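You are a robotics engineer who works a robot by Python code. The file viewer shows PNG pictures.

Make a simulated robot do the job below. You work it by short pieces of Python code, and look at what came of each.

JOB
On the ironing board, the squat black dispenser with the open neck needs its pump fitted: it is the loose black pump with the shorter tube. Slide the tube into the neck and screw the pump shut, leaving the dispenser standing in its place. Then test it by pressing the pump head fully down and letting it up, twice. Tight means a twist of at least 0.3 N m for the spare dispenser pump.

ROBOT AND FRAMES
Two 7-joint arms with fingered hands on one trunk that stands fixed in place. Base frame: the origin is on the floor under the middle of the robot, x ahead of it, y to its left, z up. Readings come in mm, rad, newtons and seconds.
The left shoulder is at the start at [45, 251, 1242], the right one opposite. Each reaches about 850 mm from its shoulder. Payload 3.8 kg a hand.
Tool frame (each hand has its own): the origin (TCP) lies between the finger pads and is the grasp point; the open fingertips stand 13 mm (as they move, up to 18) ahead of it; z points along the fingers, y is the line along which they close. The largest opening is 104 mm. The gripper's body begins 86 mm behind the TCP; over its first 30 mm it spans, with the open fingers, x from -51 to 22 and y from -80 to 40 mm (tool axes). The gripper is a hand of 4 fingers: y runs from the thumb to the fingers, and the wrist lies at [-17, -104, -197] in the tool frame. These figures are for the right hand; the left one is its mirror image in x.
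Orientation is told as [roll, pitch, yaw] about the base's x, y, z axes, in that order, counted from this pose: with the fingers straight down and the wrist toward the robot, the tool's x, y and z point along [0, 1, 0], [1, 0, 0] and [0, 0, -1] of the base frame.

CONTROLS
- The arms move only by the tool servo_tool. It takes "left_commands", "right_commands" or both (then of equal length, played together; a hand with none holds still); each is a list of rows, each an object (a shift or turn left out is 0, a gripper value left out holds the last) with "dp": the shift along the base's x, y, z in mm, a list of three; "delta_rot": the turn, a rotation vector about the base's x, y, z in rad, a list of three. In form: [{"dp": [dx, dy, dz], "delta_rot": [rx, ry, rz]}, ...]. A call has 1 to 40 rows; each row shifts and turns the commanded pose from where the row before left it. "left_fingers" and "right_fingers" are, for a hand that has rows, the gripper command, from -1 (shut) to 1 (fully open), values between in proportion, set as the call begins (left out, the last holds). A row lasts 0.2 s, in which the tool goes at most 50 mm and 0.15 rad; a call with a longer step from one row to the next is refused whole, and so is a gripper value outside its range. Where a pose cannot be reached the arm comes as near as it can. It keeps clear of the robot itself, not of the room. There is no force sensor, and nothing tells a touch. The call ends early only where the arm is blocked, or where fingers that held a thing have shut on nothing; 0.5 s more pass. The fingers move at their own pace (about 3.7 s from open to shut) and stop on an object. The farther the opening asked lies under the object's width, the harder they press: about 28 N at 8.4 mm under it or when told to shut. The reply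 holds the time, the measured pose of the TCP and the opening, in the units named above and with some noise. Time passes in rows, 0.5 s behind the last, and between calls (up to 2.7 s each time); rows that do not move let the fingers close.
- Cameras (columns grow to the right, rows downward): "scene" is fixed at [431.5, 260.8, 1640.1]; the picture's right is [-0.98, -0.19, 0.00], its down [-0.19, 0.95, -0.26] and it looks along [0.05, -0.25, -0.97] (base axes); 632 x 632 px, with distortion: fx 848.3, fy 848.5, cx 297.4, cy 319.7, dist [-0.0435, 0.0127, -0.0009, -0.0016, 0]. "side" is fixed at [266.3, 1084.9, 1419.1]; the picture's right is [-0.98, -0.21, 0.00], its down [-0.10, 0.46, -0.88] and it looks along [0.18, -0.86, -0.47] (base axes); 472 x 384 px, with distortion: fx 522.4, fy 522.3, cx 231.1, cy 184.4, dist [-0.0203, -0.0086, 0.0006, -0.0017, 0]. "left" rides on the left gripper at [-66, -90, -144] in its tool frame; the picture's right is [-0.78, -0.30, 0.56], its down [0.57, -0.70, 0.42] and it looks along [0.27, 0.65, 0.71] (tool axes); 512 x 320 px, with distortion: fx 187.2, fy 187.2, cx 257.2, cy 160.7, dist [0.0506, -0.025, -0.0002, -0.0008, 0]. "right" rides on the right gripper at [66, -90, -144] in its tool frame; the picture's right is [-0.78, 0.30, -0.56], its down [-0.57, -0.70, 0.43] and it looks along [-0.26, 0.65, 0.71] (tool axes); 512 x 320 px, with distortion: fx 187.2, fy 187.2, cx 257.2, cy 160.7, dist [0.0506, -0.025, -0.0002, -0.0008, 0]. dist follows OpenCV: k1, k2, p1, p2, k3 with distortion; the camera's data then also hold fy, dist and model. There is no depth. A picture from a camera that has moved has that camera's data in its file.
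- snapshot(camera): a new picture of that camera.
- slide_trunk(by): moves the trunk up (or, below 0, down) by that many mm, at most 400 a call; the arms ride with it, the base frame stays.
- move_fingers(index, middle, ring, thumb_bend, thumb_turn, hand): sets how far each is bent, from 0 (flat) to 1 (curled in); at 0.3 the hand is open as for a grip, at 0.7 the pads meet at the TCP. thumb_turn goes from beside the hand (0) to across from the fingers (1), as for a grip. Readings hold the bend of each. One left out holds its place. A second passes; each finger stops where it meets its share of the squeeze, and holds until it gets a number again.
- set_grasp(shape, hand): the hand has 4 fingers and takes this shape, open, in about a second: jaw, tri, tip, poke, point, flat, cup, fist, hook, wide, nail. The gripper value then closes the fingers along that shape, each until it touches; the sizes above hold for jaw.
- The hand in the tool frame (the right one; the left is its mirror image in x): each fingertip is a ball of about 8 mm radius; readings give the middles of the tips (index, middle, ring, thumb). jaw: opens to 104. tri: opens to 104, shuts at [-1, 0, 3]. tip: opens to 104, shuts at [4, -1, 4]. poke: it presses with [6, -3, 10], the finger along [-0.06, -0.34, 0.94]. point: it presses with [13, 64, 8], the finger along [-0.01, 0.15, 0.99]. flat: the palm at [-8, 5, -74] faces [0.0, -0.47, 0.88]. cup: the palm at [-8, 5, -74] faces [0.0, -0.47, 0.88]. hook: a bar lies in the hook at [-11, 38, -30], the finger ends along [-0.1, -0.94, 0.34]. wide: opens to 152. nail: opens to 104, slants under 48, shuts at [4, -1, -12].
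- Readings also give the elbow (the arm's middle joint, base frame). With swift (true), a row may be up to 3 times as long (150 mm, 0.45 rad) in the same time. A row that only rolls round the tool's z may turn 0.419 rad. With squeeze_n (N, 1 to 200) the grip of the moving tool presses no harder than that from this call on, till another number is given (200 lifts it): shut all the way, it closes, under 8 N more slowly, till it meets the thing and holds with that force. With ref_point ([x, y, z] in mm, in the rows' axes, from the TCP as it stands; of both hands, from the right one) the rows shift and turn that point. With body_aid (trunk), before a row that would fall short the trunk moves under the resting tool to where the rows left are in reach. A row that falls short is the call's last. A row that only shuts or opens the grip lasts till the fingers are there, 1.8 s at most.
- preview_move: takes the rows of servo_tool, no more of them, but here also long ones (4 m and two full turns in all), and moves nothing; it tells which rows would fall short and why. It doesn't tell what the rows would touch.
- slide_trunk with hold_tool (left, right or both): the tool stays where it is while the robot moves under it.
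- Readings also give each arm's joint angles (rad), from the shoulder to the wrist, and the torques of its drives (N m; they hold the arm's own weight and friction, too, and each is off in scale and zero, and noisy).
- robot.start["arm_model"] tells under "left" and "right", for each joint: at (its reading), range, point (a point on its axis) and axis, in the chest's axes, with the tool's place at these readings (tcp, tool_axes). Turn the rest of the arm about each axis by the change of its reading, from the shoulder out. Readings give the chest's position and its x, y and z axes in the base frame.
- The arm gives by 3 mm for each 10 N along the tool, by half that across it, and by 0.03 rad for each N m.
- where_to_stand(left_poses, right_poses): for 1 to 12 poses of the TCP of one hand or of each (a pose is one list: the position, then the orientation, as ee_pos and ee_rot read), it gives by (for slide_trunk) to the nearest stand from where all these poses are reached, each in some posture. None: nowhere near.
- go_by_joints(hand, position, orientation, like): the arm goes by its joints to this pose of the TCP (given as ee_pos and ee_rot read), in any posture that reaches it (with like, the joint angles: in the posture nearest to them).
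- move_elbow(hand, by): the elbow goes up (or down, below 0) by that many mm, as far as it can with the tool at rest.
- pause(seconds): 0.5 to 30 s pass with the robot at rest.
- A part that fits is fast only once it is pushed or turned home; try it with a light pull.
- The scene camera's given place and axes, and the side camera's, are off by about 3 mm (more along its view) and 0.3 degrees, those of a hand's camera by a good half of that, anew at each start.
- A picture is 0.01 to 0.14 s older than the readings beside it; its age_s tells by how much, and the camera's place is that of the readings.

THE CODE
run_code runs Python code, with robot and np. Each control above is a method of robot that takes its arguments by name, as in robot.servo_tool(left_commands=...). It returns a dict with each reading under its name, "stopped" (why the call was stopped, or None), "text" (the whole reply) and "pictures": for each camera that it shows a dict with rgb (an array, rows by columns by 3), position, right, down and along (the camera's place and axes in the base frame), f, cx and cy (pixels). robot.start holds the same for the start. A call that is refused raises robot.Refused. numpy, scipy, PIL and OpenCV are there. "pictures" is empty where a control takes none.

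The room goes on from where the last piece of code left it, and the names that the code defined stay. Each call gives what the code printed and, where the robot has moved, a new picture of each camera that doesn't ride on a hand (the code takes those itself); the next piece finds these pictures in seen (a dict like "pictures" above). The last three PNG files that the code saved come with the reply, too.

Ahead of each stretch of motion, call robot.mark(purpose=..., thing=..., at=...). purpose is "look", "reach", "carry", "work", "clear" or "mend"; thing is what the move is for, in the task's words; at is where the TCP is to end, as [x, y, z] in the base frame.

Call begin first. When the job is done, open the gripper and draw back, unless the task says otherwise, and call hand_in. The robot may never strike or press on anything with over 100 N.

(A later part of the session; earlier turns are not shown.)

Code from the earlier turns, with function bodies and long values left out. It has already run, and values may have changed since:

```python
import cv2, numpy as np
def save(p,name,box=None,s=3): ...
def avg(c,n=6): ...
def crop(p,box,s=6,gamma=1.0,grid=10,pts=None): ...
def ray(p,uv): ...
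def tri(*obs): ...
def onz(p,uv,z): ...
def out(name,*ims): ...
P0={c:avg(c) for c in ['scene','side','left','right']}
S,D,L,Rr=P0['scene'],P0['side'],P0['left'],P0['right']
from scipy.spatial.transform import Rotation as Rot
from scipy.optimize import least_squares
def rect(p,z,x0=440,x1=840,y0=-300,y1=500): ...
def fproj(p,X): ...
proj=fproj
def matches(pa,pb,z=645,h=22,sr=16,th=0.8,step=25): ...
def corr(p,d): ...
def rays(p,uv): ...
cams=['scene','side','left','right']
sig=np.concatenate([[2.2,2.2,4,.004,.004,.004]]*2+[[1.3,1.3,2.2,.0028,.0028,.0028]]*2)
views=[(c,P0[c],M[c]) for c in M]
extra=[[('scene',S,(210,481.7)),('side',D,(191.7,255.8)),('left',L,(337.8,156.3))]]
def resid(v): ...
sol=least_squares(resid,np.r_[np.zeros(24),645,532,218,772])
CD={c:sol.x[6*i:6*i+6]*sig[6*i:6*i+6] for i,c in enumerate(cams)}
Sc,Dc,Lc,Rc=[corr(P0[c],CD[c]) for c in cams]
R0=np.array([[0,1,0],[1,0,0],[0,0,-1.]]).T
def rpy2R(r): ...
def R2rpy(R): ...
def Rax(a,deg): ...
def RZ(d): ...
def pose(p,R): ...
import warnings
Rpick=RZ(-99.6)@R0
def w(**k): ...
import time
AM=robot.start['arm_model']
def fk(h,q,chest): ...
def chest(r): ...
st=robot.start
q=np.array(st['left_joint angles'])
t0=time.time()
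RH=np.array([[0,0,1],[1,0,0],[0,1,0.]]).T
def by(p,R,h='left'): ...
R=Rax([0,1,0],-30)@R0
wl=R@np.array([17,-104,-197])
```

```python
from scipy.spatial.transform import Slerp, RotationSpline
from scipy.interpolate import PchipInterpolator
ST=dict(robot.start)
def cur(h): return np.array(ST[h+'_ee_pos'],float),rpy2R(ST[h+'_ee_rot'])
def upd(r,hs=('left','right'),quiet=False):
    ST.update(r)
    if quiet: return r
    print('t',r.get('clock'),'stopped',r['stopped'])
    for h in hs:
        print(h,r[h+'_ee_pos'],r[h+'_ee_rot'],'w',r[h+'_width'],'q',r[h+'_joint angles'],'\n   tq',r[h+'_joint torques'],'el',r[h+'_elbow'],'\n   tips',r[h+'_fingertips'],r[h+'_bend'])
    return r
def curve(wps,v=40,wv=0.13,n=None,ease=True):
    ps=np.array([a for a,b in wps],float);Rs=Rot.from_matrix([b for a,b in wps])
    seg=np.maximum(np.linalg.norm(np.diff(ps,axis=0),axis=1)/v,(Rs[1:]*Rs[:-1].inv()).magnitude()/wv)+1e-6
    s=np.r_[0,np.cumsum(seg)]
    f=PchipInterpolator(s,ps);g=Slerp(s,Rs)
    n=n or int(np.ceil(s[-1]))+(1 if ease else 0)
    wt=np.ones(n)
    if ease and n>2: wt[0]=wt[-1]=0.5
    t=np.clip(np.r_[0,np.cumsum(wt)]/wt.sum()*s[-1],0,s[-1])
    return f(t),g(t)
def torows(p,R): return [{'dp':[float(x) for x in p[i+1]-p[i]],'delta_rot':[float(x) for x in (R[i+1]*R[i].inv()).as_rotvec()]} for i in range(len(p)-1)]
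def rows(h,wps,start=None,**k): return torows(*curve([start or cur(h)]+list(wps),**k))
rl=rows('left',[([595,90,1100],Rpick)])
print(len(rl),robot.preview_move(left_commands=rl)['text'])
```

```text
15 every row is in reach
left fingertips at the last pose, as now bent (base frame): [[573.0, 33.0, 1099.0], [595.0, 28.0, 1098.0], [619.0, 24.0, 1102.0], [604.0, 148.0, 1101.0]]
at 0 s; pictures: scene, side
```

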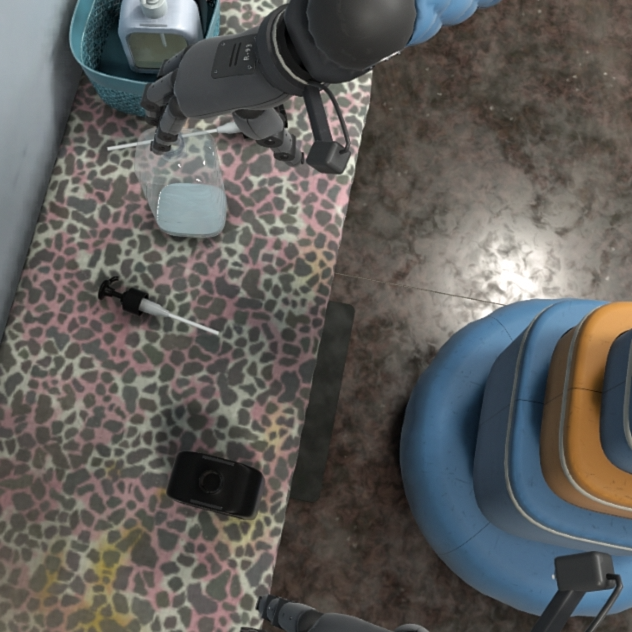

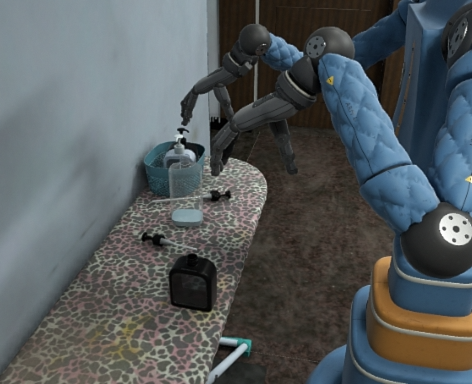

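```python
robot.mark(purpose='reach',thing='loose black pump with the shorter tube',at=[684,17,663])
upd(robot.set_grasp(shape='tri',hand='left'),['left'])
upd(robot.servo_tool(left_commands=rl,left_fingers=0.1),['left'])
if ST['stopped'] is None:
    r=upd(robot.slide_trunk(by=-340,hold_tool='right'))
    print(r['text'])
```

```text
t 0.9 stopped None
left [386.4, 314.6, 1042.4] [-0.001, 0.002, -0.001] w 103.8 q [0.312, 0.93, 0.009, 2.517, 0.866, -1.796, 0.728] 
   tq [7.38, 8.63, 5.96, 2.09, -0.44, 0.69, -0.05] el [121.2, 509.1, 1060.9] 
   tips [[-12.0, 58.5, 2.5], [11.0, 59.5, 4.0], [30.5, -7.9, -49.5], [0.2, -60.2, 1.6]] [0.3, 0.3, 0.92, 0.3, 0.98]
t 5.0 stopped None
left [592.2, 90.5, 1104.8] [-0.001, 0.001, -1.734] w 55.9 q [1.421, 0.192, -0.73, 0.911, 1.475, -1.754, -1.082] 
   tq [18.74, 0.47, 5.98, 4.12, 0.65, 0.39, -0.06] el [362.8, 291.9, 1194.9] 
   tips [[-9.7, 35.9, 4.4], [10.5, 35.6, 4.4], [30.1, -7.3, -54.2], [0.7, -37.2, 3.1]] [0.48, 0.48, 0.95, 0.49, 1.0]
t 10.8 stopped None
left [593.7, 88.8, 761.9] [-0.001, 0.001, -1.734] w 55.9 q [1.454, 0.283, -0.504, 1.663, 1.45, -1.918, -0.634] 
   tq [15.56, -0.23, 5.72, 3.11, 0.41, 0.7, -0.09] el [454.1, 329.0, 757.2] 
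   tips [[-9.7, 35.9, 4.4], [10.5, 35.6, 4.4], [30.1, -7.3, -54.2], [0.7, -37.2, 3.1]] [0.48, 0.48, 0.95, 0.49, 1.0]
right [563.2, -67.7, 964.4] [-0.002, 0.002, -0.002] w 103.7 q [2.321, 0.363, -1.056, 1.834, 1.368, -2.023, 1.347] 
   tq [15.03, 0.07, 5.45, -4.27, -0.66, 0.28, 0.11] el [459.6, -341.3, 1012.5] 
   tips [[11.9, 59.4, 3.0], [-11.2, 60.0, 3.8], [-35.0, 59.3, -0.3], [0.3, -58.7, 0.9]] [0.3, 0.3, 0.3, 0.3, 0.98]
clock: 10.8
left_ee_pos: [593.7, 88.8, 761.9]
left_ee_rot: [-0.001, 0.001, -1.734]
left_width: 55.9
left_shape: tri
left_bend: [0.48, 0.48, 0.95, 0.49, 1.0]
left_fingertips: [[-9.7, 35.9, 4.4], [10.5, 35.6, 4.4], [30.1, -7.3, -54.2], [0.7, -37.2, 3.1]]
left_joint angles: [1.454, 0.283, -0.504, 1.663, 1.45, -1.918, -0.634]
left_joint torques: [15.56, -0.23, 5.72, 3.11, 0.41, 0.7, -0.09]
left_elbow: [454.1, 329.0, 757.2]
right_ee_pos: [563.2, -67.7, 964.4]
right_ee_rot: [-0.002, 0.002, -0.002]
right_width: 103.7
right_shape: jaw
right_bend: [0.3, 0.3, 0.3, 0.3, 0.98]
right_fingertips: [[11.9, 59.4, 3.0], [-11.2, 60.0, 3.8], [-35.0, 59.3, -0.3], [0.3, -58.7, 0.9]]
right_joint angles: [2.321, 0.363, -1.056, 1.834, 1.368, -2.023, 1.347]
right_joint torques: [15.03, 0.07, 5.45, -4.27, -0.66, 0.28, 0.11]
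right_elbow: [459.6, -341.3, 1012.5]
trunk travel left (down, up): [-53.0, 703.0]
chest position: [156.5, -0.8, 901.8]
chest axes: [[0.9134, 0.0, -0.407], [0.0, 1.0, -0.0001], [0.407, 0.0001, 0.9134]]
at 11 s; pictures: scene, side
```

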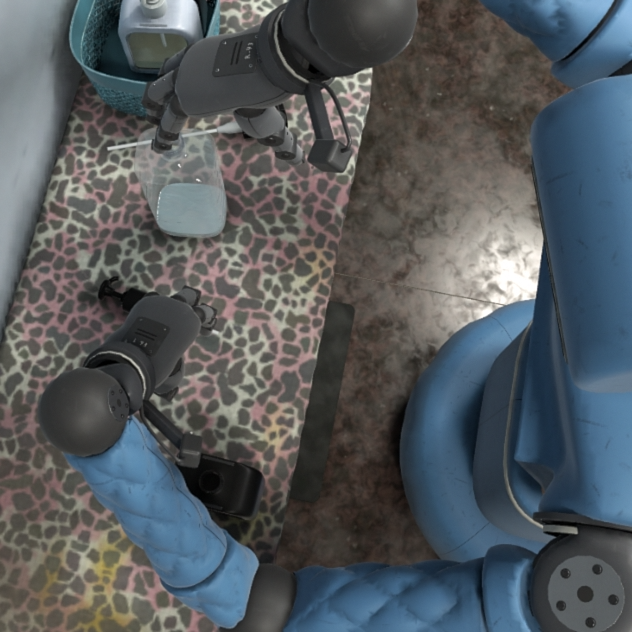

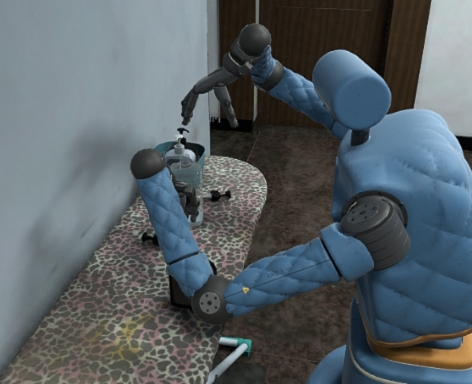

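```python
r=upd(robot.move_elbow(hand='left',by=230),['left'])
L1=avg('left',4);S1=avg('scene',3)
U=np.array([0.986,-0.167,0]);V=np.array([0.167,0.986,0]);C0=np.array([684.5,16.7,657.5])
axis=[C0+U*s for s in (-109.4,-46,-11.5,0,11.5,45)]
def tipsw(h):
    p,R=cur(h);return p+np.array(ST[h+'_fingertips'])@R.T
out('a.png',crop(corr(L1,CD['left']),(0,0,512,320),3,0.7,0,pts=np.vstack([axis,tipsw('left')])))
```

```text
t 13.4 stopped None
left [593.7, 88.9, 761.5] [-0.001, 0.0, -1.734] w 55.9 q [2.386, 0.623, -1.918, 1.665, 2.396, -1.009, -0.953] 
   tq [15.17, -0.35, 9.03, -1.81, 0.49, 0.42, -0.02] el [430.1, 416.3, 993.1] 
   tips [[-9.7, 35.9, 4.4], [10.5, 35.6, 4.4], [30.1, -7.3, -54.2], [0.7, -37.2, 3.1]] [0.48, 0.48, 0.95, 0.49, 1.0]
at 13 s; pictures: scene, side, a.png
```

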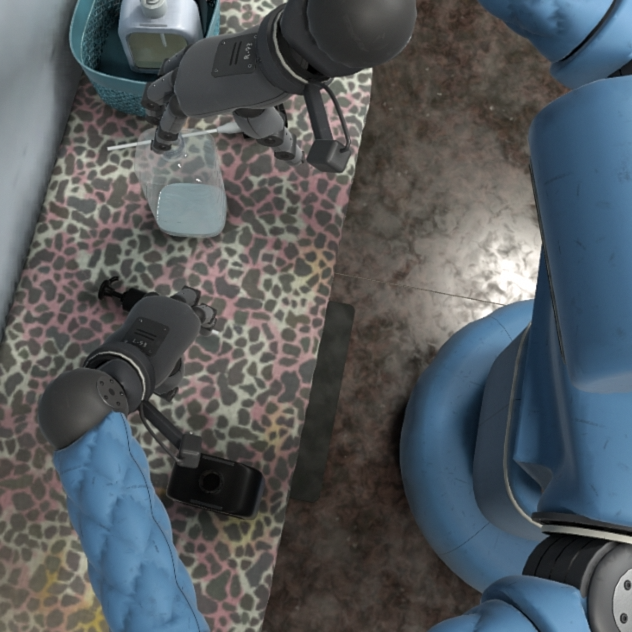

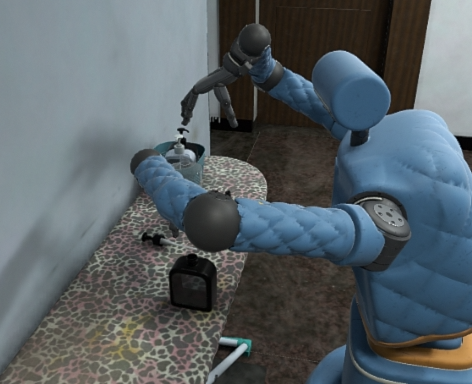

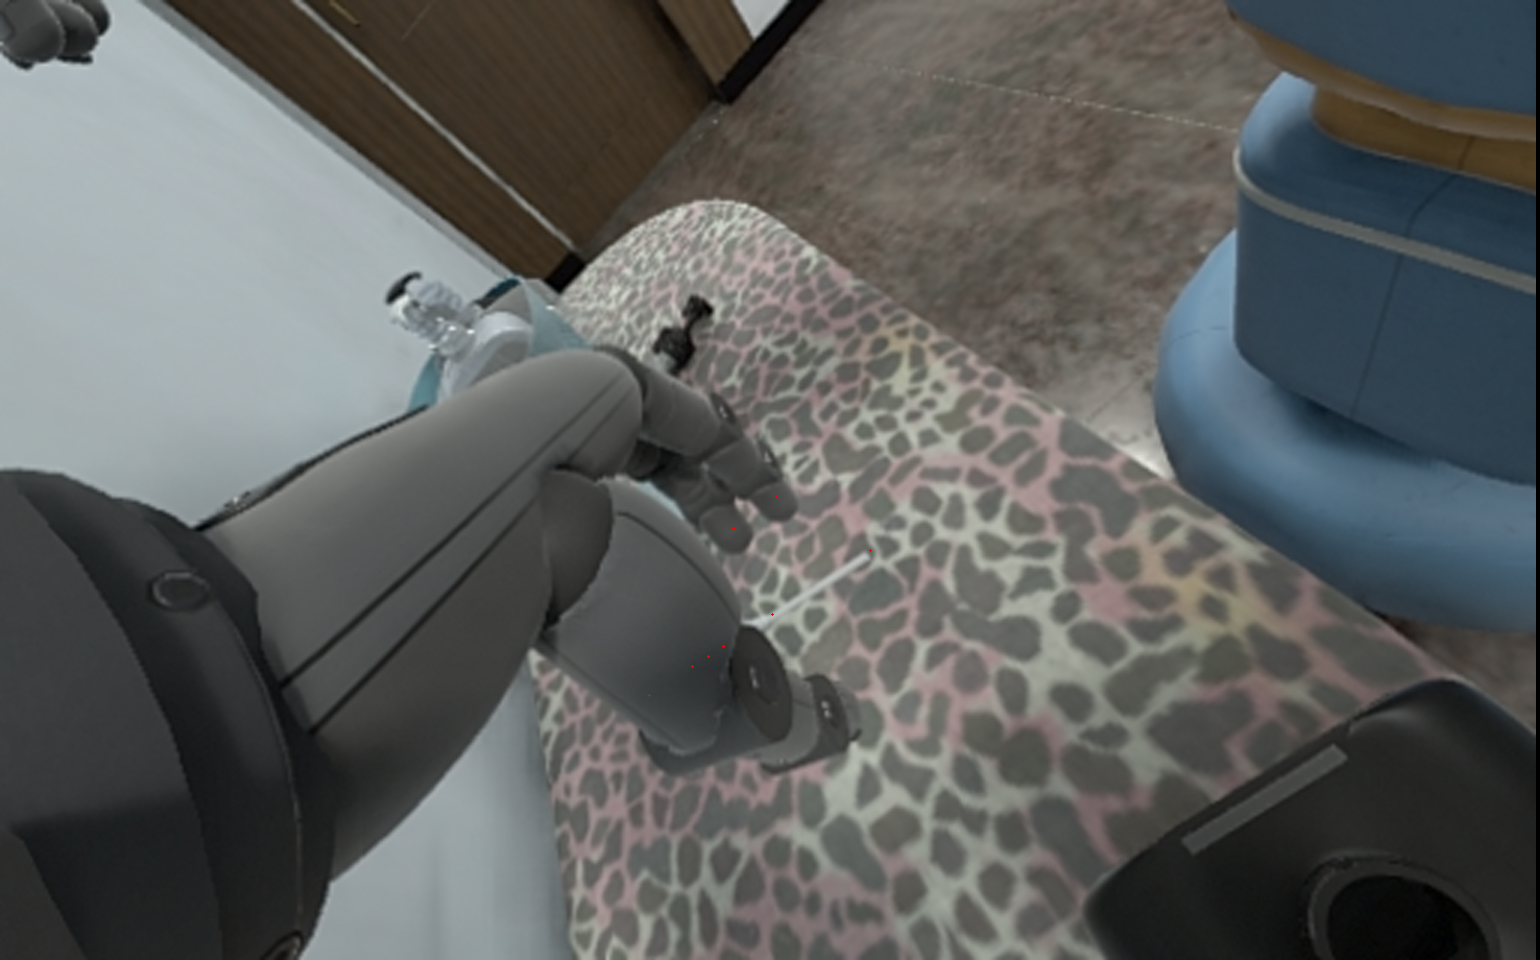

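```python
def addview(c,p):
    m=matches(Sc,corr(p,CD[c]),z=ZB,sr=10)
    print(len(m),np.median(m[:,6:],0),m[:,6:].std(0)); views.append((c,p,m))
def solve():
    global sol,CD,Sc,Dc,Lc,Rc,ZB,NECK
    sol=least_squares(resid,sol.x)
    print(sol.x[:24].reshape(4,6),sol.x[24:],np.sqrt(np.diag(np.linalg.inv(sol.jac.T@sol.jac)))[24:],np.std(sol.fun[24:]),sol.fun[-6:])
    CD={c:sol.x[6*i:6*i+6]*sig[6*i:6*i+6] for i,c in enumerate(cams)}
    Sc,Dc,Lc,Rc=[corr(P0[c],CD[c]) for c in cams];ZB=sol.x[24];NECK=sol.x[25:28]
ZB=641.6
addview('left',L1);solve()
tip=tri((Sc,(218.3,332.8)),(Dc,(196.5,248.7)),(Rc,(133.5,210)),(Lc,(400.8,124.3)))
col=tri((Sc,(134.8,301.3)),(Dc,(158,239.6)),(Rc,(173.8,174.3)),(Lc,(378.2,99.3)))
print(tip,col)
C0=col[0]
rl=rows('left',[(C0+[-12,10,55],Rpick),(C0+[0,0,28],Rpick)],v=30)
print(robot.preview_move(left_commands=rl)['text'])
```

```text
77 [2.858 0.972] [1.396 1.463]
[[-0.997 -1.62  -1.816  0.861 -0.85  -1.296]
 [ 0.679  1.127 -2.059 -0.319 -0.24  -0.308]
 [-0.33   1.234  0.864  0.039  0.53   0.84 ]
 [ 1.738  0.943  0.965 -0.99  -0.398  0.525]] [634.012 536.93  213.706 762.204] [1.18  0.484 0.468 1.516] 0.43580468980779274 [-0.138 -0.225  0.093 -0.193 -0.219  0.681]
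(array([579.9,  32. , 650. ]), [0.1, 0.2, 0.2, 0.4]) (array([689.2,  13.5, 650.3]), [0.1, 0.6, 0.4, 0.9])
every row is in reach
left fingertips at the last pose, as now bent (base frame): [[674.0, -20.0, 675.0], [695.0, -23.0, 675.0], [721.0, 16.0, 733.0], [696.0, 50.0, 676.0]]
at 13 s; pictures: scene, side
```

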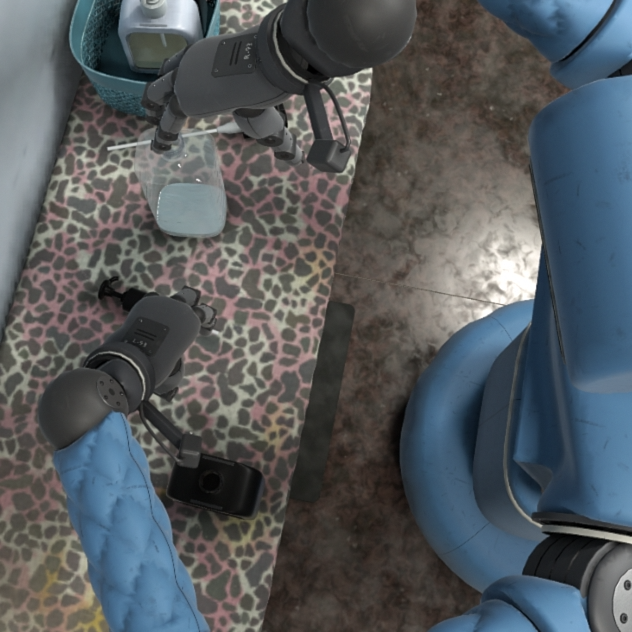

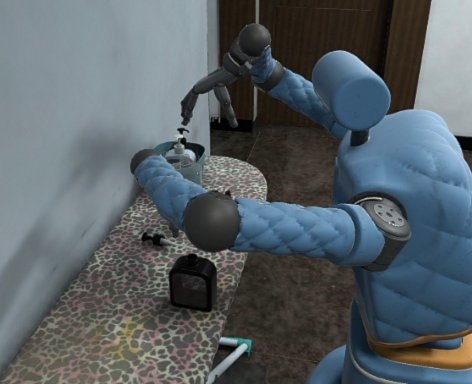

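```python
rl=rows('left',[([672,26,718],Rpick),([687.5,14.5,688],Rpick)],v=30)
upd(robot.servo_tool(left_commands=rl),['left'])
L2=avg('left',4);S2=avg('scene',3);D2=avg('side',3);R2=avg('right',4)
addview('left',L2)
def resid(v):
    d={c:v[6*i:6*i+6]*sig[6*i:6*i+6] for i,c in enumerate(cams)};z=v[24]
    Sc=corr(S,d['scene']);r=[v[:24],v[28:]]
    vs=np.array([.5,.5,.5,.0012,.0012,.0012]);dv={}
    for k,(c,p,m) in enumerate(views):
        dv[id(p)]=v[28+6*k:34+6*k]*vs*(c!='side')
        dd=rays(Sc,m[:,:2]);X=Sc['position']+dd*((z-Sc['position'][2])/dd[:,2:])
        e=(proj(corr(p,d[c]+dv[id(p)]),X)-m[:,2:4]).ravel()/0.3
        r.append(e/(1+e*e/4)**0.25)
    for c,p,uv in extra[0]: r.append((proj(corr(p,d[c]+dv.get(id(p),0)),v[25:28])[0]-uv)/0.4)
    return np.concatenate(r)
def solve():
    global sol,CD,Sc,Dc,Lc,Rc,ZB,NECK
    x0=np.r_[sol.x,np.zeros(28+6*len(views)-len(sol.x))]
    sol=least_squares(resid,x0)
    print(sol.x[:24].reshape(4,6),'\n',sol.x[28:].reshape(-1,6),'\n',sol.x[24:28],np.sqrt(np.diag(np.linalg.inv(sol.jac.T@sol.jac)))[24:28],np.std(sol.fun[len(x0):]))
    CD={c:sol.x[6*i:6*i+6]*sig[6*i:6*i+6] for i,c in enumerate(cams)}
    Sc,Dc,Lc,Rc=[corr(P0[c],CD[c]) for c in cams];ZB=sol.x[24];NECK=sol.x[25:28]
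solve()
tip=tri((Sc,(218.3,332.8)),(Dc,(196.5,248.7)),(Rc,(133.5,210)),(Lc,(400.8,124.3)))
col=tri((Sc,(134.8,301.3)),(Dc,(158,239.6)),(Rc,(173.8,174.3)),(Lc,(378.2,99.3)))
print(tip,col);C0=col[0]
axis=[C0+U*s for s in (-109.4,-46,-11.5,0,11.5,45)]
pts=np.vstack([axis,tipsw('left')])
out('a.png',crop(corr(L2,CD['left']),(180,120,360,280),6,0.7,20,pts=pts))
out('b.png',crop(corr(R2,CD['right']),(125,120,215,220),7,0.7,20,pts=pts),crop(corr(S2,CD['scene']),(70,230,190,340),6,0.7,20,pts=pts))
```

```text
t 15.0 stopped None
left [686.0, 14.9, 691.4] [-0.002, 0.005, -1.746] w 55.9 q [2.142, 0.246, -1.888, 1.079, 2.428, -1.075, -1.162] 
   tq [17.98, 0.34, 7.91, -1.47, 0.5, 0.4, -0.14] el [482.0, 303.2, 935.7] 
   tips [[-9.7, 35.9, 4.4], [10.5, 35.6, 4.4], [30.1, -7.3, -54.2], [0.7, -37.2, 3.1]] [0.48, 0.48, 0.95, 0.49, 1.0]
68 [-2.039 -3.497] [0.582 0.977]
[[-1.097 -1.241 -1.159  1.154 -0.431 -1.056]
 [ 0.695  0.622 -0.522 -0.231  0.058 -0.194]
 [-0.027  0.758  0.593  0.588  0.97   0.73 ]
 [ 1.49   1.017  0.382 -1.283 -0.366  0.554]] 
 [[ 0.     0.    -0.     0.     0.     0.   ]
 [ 0.225  0.668  1.055 -0.631  0.082  0.674]
 [ 0.573  0.391  0.087 -0.55  -0.157  0.237]
 [-1.212 -2.188 -0.511  1.035 -0.498  0.222]
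 [ 0.977  1.811 -0.409 -0.151  0.832 -0.583]] 
 [637.201 535.417 212.736 764.65 ] [1.317 0.657 0.657 1.576] 0.44793088475218146
(array([577.9,  31.9, 653.6]), [0.2, 0.3, 0.4, 0.7]) (array([686.5,  13.5, 654.1]), [0.2, 0.6, 0.7, 1.3])
at 15 s; pictures: scene, side, a.png, b.png
```

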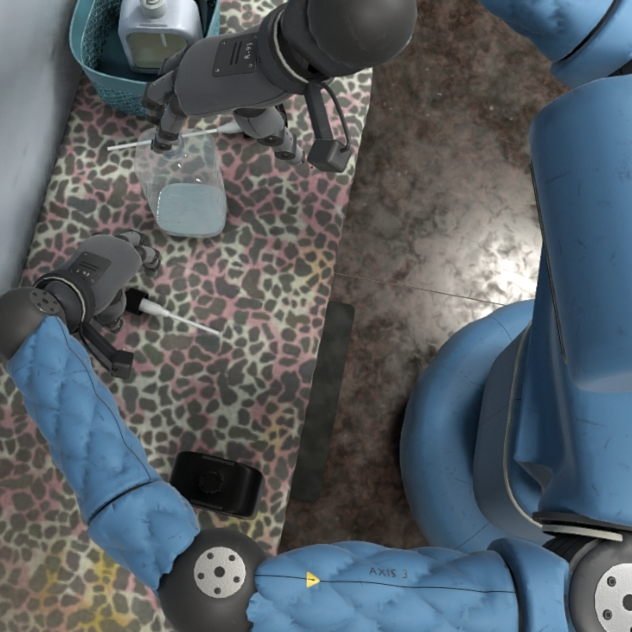

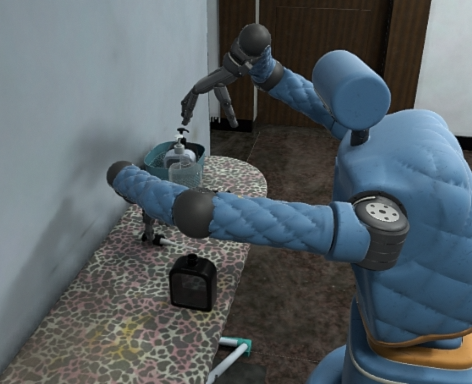

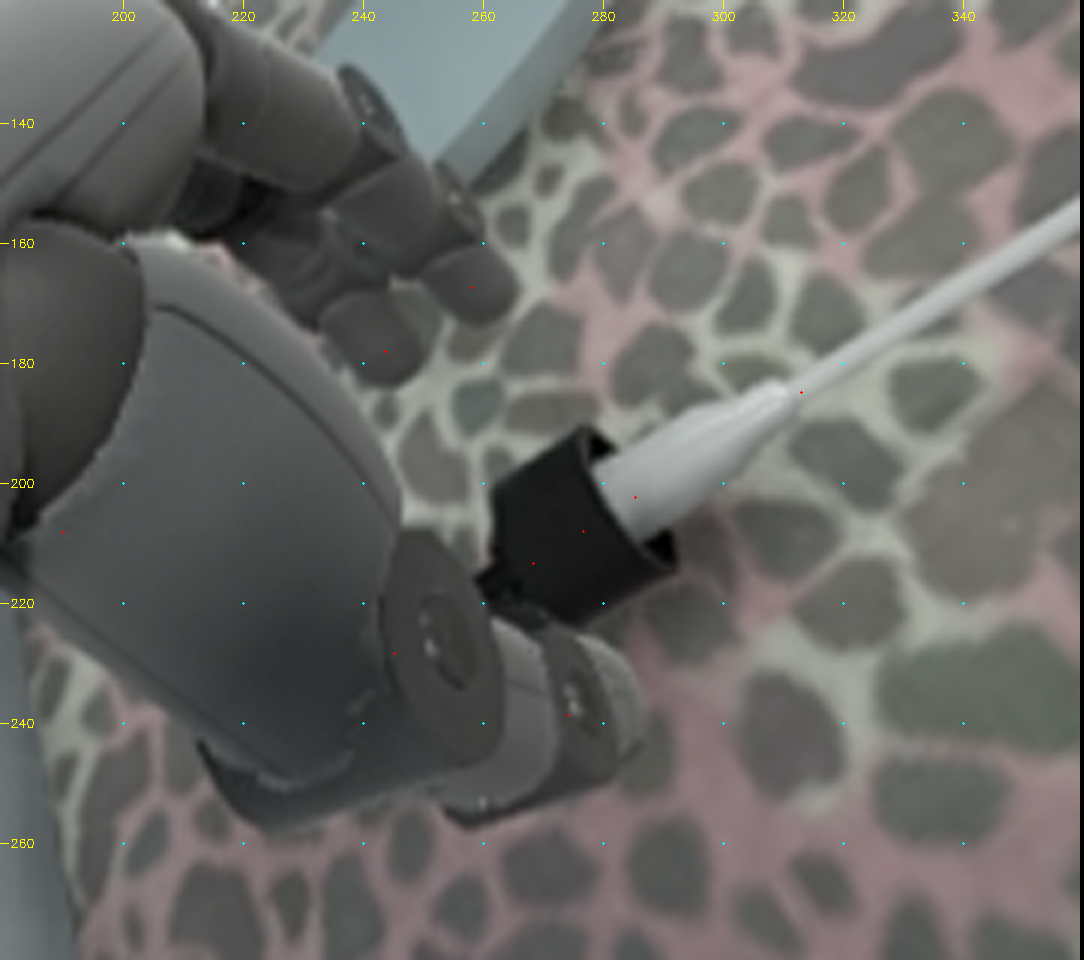

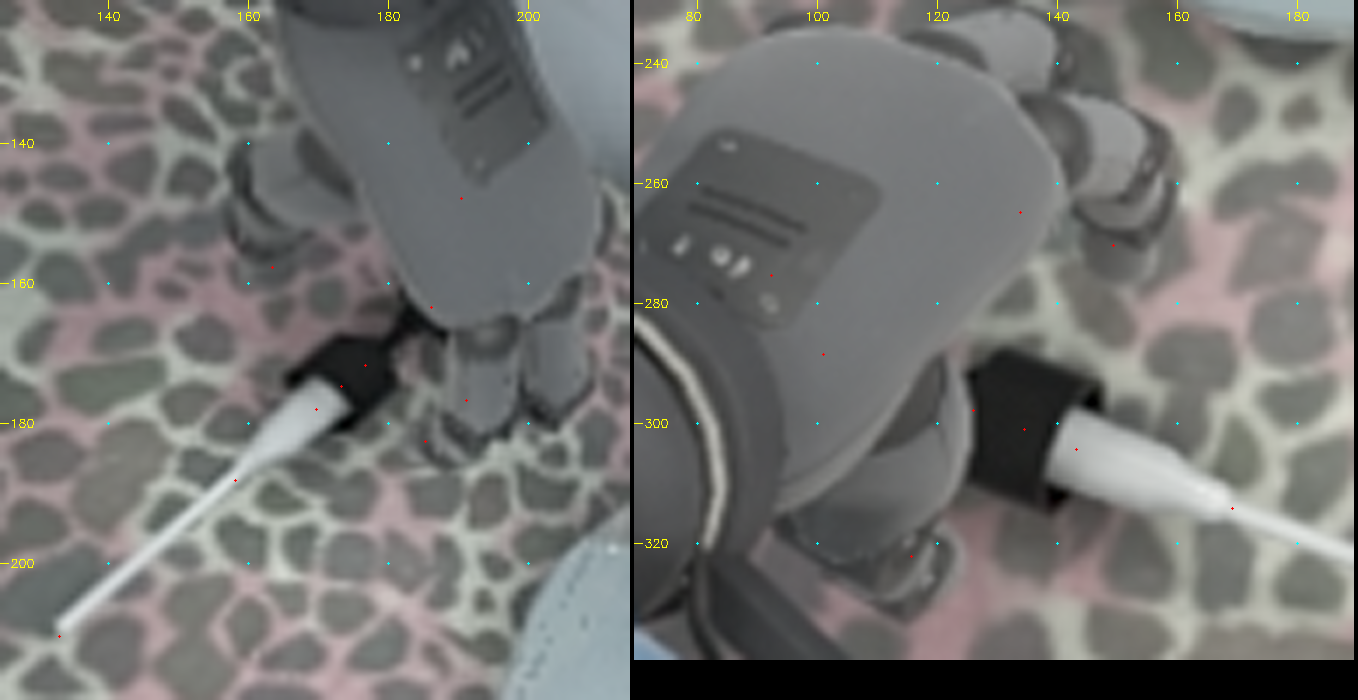

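```python
def campose(h,p=None):
    p=p or robot.snapshot(camera=h)['pictures'][h]
    p0=P0[h];Rt=rpy2R(robot.start[h+'_ee_rot'])
    A0=np.array([p0['right'],p0['down'],p0['along']]).T;A=np.array([p['right'],p['down'],p['along']]).T
    Rd=Rot.from_matrix(A@A0.T).as_matrix()
    return p['position']+Rd@(np.array(robot.start[h+'_ee_pos'])-p0['position']),Rd@Rt
cp=campose('left');print(cp[0],R2rpy(cp[1]))
G=np.array([686.3,13.2,656.0])
robot.mark(purpose='reach',thing='loose black pump with the shorter tube',at=list(G))
upd(robot.servo_tool(left_commands=rows('left',[(G,Rpick)],start=cp,v=12)),['left'])
L3=avg('left',3)
pts=np.vstack([axis,tipsw('left')])
out('a.png',crop(corr(L3,CD['left']),(200,140,340,270),6,0.7,20,pts=pts),crop(corr(avg('side',3),CD['side']),(125,200,205,265),8,0.7,20,pts=pts))
```

```text
[686.433  14.115 690.847] [-0.003  0.001 -1.747]
t 16.9 stopped None
left [689.1, 14.3, 654.1] [-0.001, -0.005, -1.737] w 55.9 q [2.066, 0.246, -1.878, 1.063, 2.391, -1.031, -1.187] 
   tq [19.13, 0.89, 8.02, -0.7, 0.59, 0.3, -0.12] el [486.4, 304.2, 911.8] 
   tips [[-9.7, 35.9, 4.4], [10.5, 35.6, 4.4], [30.1, -7.3, -54.2], [0.7, -37.2, 3.1]] [0.48, 0.48, 0.95, 0.49, 1.0]
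at 17 s; pictures: scene, side, a.png
```

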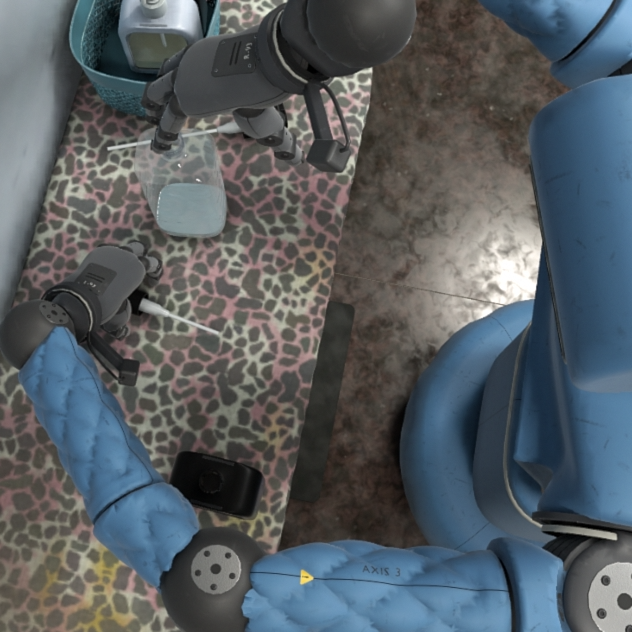

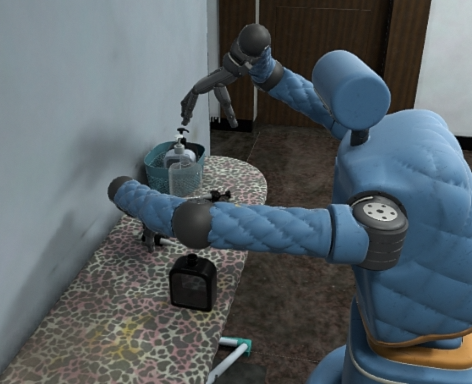

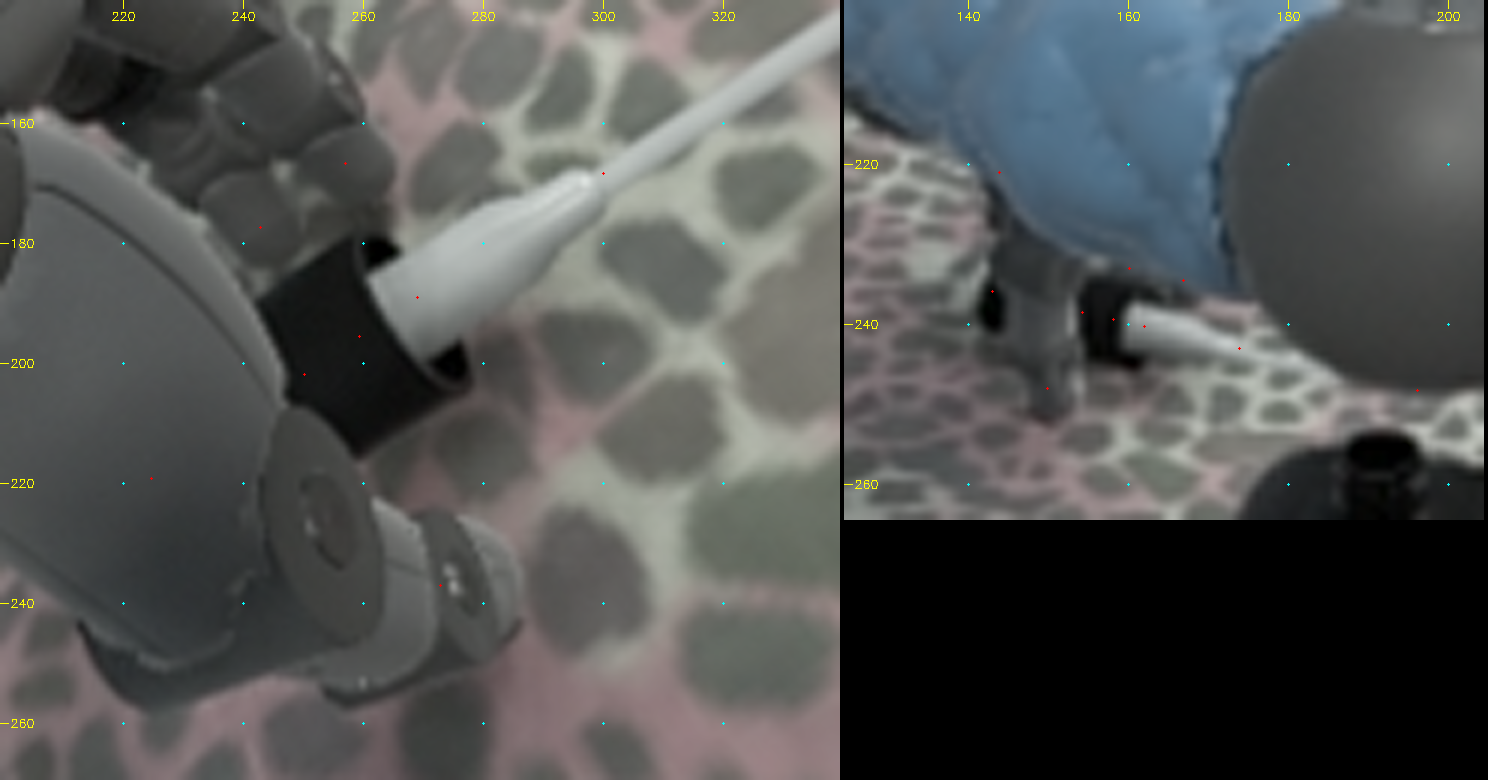

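```python
Z={'dp':[0,0,0]}
upd(robot.servo_tool(left_commands=[{'dp':[-2.8,-0.6,1.6]},Z,Z,Z,Z,Z],left_fingers=-1,squeeze_n=14),['left'])
L4=avg('left',3)
pts=np.vstack([axis,tipsw('left')])
out('a.png',crop(corr(L4,CD['left']),(200,110,380,270),5,0.7,20,pts=pts),crop(corr(avg('right',3),CD['right']),(125,130,215,220),6,0.7,20,pts=pts))
```

```text
t 18.6 stopped None
left [685.6, 13.2, 655.8] [-0.001, -0.005, -1.737] w 25.9 q [2.07, 0.248, -1.878, 1.075, 2.388, -1.026, -1.178] 
   tq [18.76, 0.45, 7.93, -0.97, 0.59, 0.35, -0.07] el [488.5, 301.4, 910.8] 
   tips [[-8.4, 17.9, 3.8], [10.9, 19.3, 2.5], [29.9, -6.3, -55.4], [0.4, -23.9, 2.6]] [0.62, 0.62, 0.96, 0.59, 1.0]
at 19 s; pictures: scene, side, a.png
```

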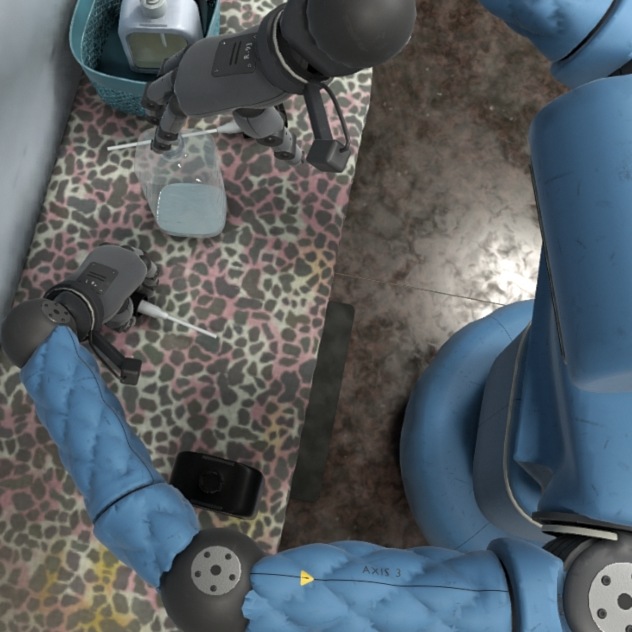

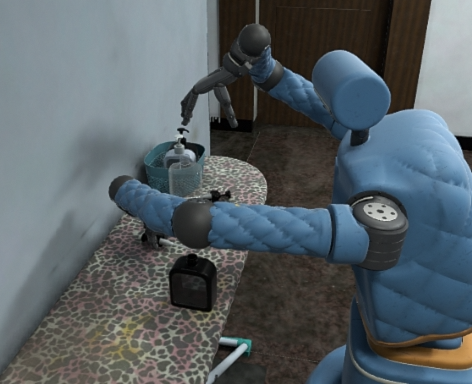

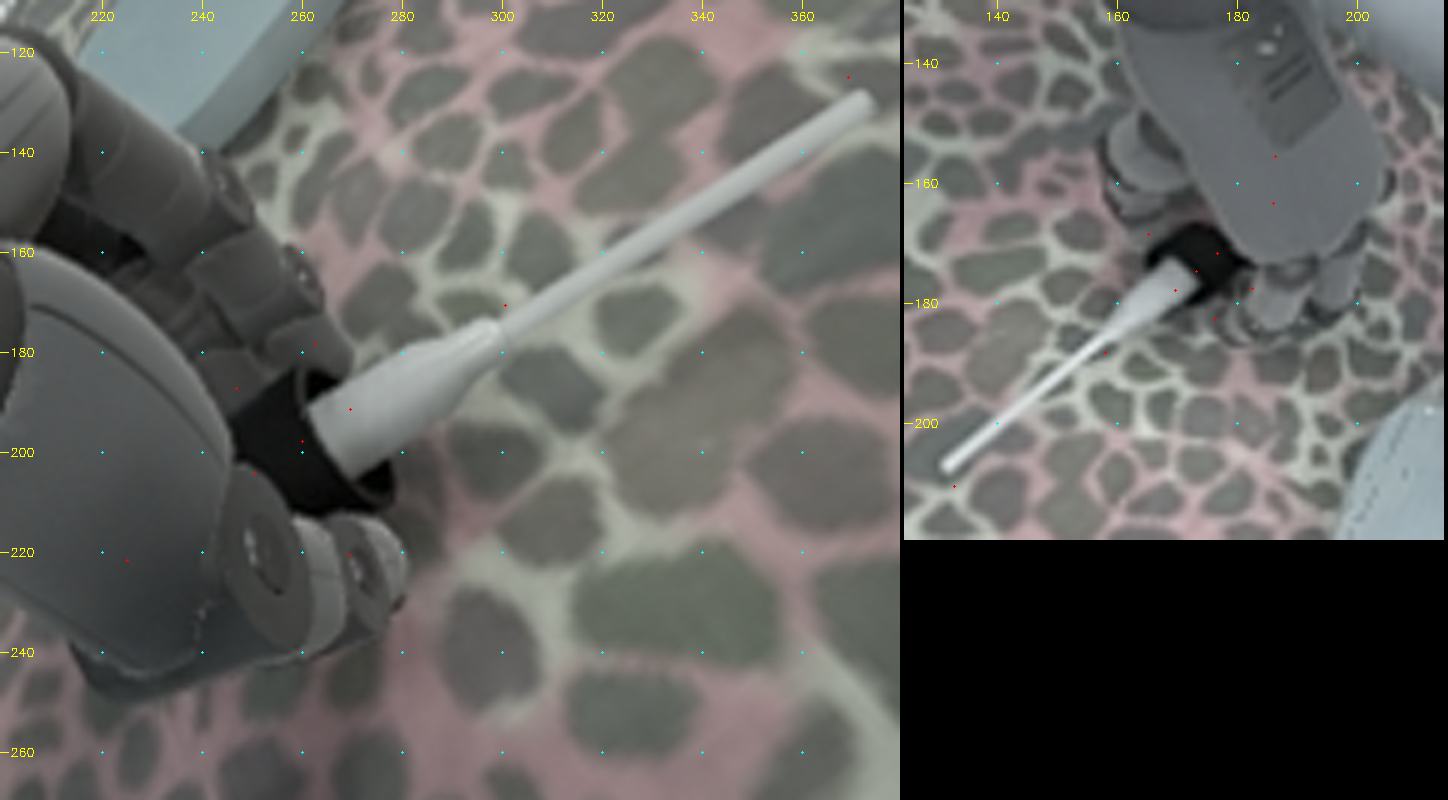

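```python
a,b,c,d=[onz(Sc,uv,745) for uv in [(202,456.3),(234,464.3),(190,500),(222,508)]]
print('bottle yaw',np.degrees(np.arctan2(*(a-b)[1::-1])),np.degrees(np.arctan2(*(c-a)[1::-1])),(a+b+c+d)/4)
print([onz(Sc,uv,722) for uv in [(176.5,455),(166.3,491),(261.5,475),(251.5,512)]])
CMD={'left':(np.array([685.6,13.2,655.8]),cur('left')[1]),'right':cur('right')}
def RUP(al): return RZ(al)@np.array([[0,0,1],[0,-1,0],[1,0,0.]]).T
RHOLD=RZ(-2.5)@Rax([1,0,0],-20)@RH
def handpts(h,p,R,ymax=75,ymin=-69,pump=False):
    s=1 if h=='right' else -1
    L_=[((x,ymax-12,z),12) for x in (12,-11,-35) for z in (0,-25)]+[((x,42,-55),16) for x in (10,-11,-35)]+[((0,ymin+10,0),11),((0,ymin+12,-30),13),((0,-45,-65),22)]
    L_+=[((x,y,z),22) for x in (2,-28) for y,z in ((20,-80),(-10,-100),(-35,-120))]+[((-17,-65,-150),38),((-17,-104,-197),45),((66,-90,-144),25)]
    if pump: L_+=[((x,0,3),4) for x in (40,60,85,110)]
    return p+np.array([(s*a[0],a[1],a[2]) for a,r in L_])@R.T,np.array([r for a,r in L_])
BOX={'black':([488,184,600],[583,242,747]),'neck':([523,200,600],[548,225,766]),'clear':([600,-155,600],[692,-80,838]),'board':([453,-600,600],[840,900,638]),'wall':([838,-900,0],[900,900,2000])}
def boxd(P,r,b): return (np.linalg.norm(np.maximum(0,np.maximum(np.array(b[0])-P,P-np.array(b[1]))),axis=1)-r).min()
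def check(cl,cr,lk={},rk={}):
    for i in range(len(cl[0])):
        A,ra=handpts('left',cl[0][i],cl[1][i].as_matrix(),**lk);B,rb=handpts('right',cr[0][i],cr[1][i].as_matrix(),**rk)
        print(i,'LR',round((np.linalg.norm(A[:,None]-B[None],axis=2)-ra[:,None]-rb[None]).min()),{k:(round(boxd(A,ra,b)),round(boxd(B,rb,b))) for k,b in BOX.items()})
def mixR(A,B,t): return Slerp([0,1],Rot.from_matrix([A,B]))(t).as_matrix()
def pad(c,before,total):
    p,R=c;idx=np.clip(np.arange(total+1)-before,0,len(p)-1);return p[idx],R[idx]
Ru=RUP(-45);Rl0=CMD['left'][1]
cl=curve([CMD['left'],([683,16,695],Rl0),([625,105,835],mixR(Rl0,Ru,0.5)),([538,210,897],Ru)],v=32)
HOLD=np.array([535.4,210,699.])
cr=curve([CMD['right'],([525,30,870],mixR(CMD['right'][1],RHOLD,0.55)),(HOLD-RHOLD[:,2]*65,RHOLD)],v=36)
n=len(cl[0])-1+4;print(len(cl[0]),len(cr[0]))
cl=pad(cl,0,n);cr=pad(cr,n-len(cr[0])+1,n)
check(cl,cr,dict(ymax=55,ymin=-45,pump=True),dict(ymax=90,ymin=-85))
print(robot.preview_move(left_commands=torows(*cl),right_commands=torows(*cr))['text'])
```

```text
bottle yaw -2.4634245187994583 87.4423971672137 [535.505 211.695 745.   ]
[array([582.206, 189.906, 722.   ]), array([584.027, 229.484, 722.   ]), array([487.544, 192.657, 722.   ]), array([489.876, 232.941, 722.   ])]
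17 13
0 LR 161 {'black': (77, 317), 'neck': (103, 324), 'clear': (34, 114), 'board': (6, 314), 'wall': (73, 184)}
1 LR 153 {'black': (86, 317), 'neck': (107, 324), 'clear': (35, 114), 'board': (22, 314), 'wall': (74, 184)}
2 LR 140 {'black': (99, 317), 'neck': (113, 324), 'clear': (37, 114), 'board': (50, 314), 'wall': (79, 184)}
3 LR 132 {'black': (98, 317), 'neck': (104, 324), 'clear': (43, 114), 'board': (65, 314), 'wall': (100, 184)}
4 LR 120 {'black': (98, 317), 'neck': (96, 324), 'clear': (52, 114), 'board': (77, 314), 'wall': (123, 184)}
5 LR 108 {'black': (102, 317), 'neck': (91, 324), 'clear': (66, 114), 'board': (88, 314), 'wall': (144, 184)}
6 LR 106 {'black': (90, 317), 'neck': (90, 324), 'clear': (82, 114), 'board': (97, 314), 'wall': (158, 184)}
7 LR 107 {'black': (74, 317), 'neck': (90, 324), 'clear': (99, 114), 'board': (105, 314), 'wall': (171, 184)}
8 LR 118 {'black': (59, 317), 'neck': (75, 324), 'clear': (117, 114), 'board': (111, 314), 'wall': (180, 184)}
9 LR 119 {'black': (46, 306), 'neck': (62, 314), 'clear': (136, 106), 'board': (115, 306), 'wall': (189, 190)}
10 LR 104 {'black': (36, 284), 'neck': (49, 291), 'clear': (155, 87), 'board': (119, 287), 'wall': (198, 200)}
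11 LR 95 {'black': (28, 260), 'neck': (38, 267), 'clear': (175, 69), 'board': (124, 266), 'wall': (209, 210)}
12 LR 93 {'black': (24, 236), 'neck': (27, 242), 'clear': (195, 57), 'board': (129, 244), 'wall': (220, 217)}
13 LR 100 {'black': (25, 210), 'neck': (17, 217), 'clear': (216, 57), 'board': (134, 221), 'wall': (231, 221)}
14 LR 113 {'black': (30, 184), 'neck': (13, 191), 'clear': (236, 60), 'board': (139, 197), 'wall': (244, 223)}
15 LR 117 {'black': (34, 156), 'neck': (15, 165), 'clear': (257, 63), 'board': (143, 172), 'wall': (257, 223)}
16 LR 113 {'black': (36, 126), 'neck': (17, 138), 'clear': (268, 71), 'board': (145, 145), 'wall': (264, 222)}
17 LR 112 {'black': (36, 95), 'neck': (17, 112), 'clear': (268, 85), 'board': (145, 117), 'wall': (264, 222)}
18 LR 96 {'black': (36, 65), 'neck': (17, 89), 'clear': (268, 102), 'board': (145, 86), 'wall': (264, 220)}
19 LR 89 {'black': (36, 40), 'neck': (17, 74), 'clear': (268, 120), 'board': (145, 55), 'wall': (264, 217)}
20 LR 91 {'black': (36, 32), 'neck': (17, 69), 'clear': (268, 125), 'board': (145, 38), 'wall': (264, 215)}
every row is in reach
left fingertips at the last pose, as now bent (base frame): [[528.0, 195.0, 889.0], [527.0, 195.0, 908.0], [504.0, 254.0, 926.0], [557.0, 225.0, 896.0]]
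right fingertips at the last pose, as now bent (base frame): [[591.0, 154.0, 733.0], [592.0, 147.0, 711.0], [591.0, 135.0, 690.0], [472.0, 153.0, 722.0]]
at 19 s; pictures: scene, side
```

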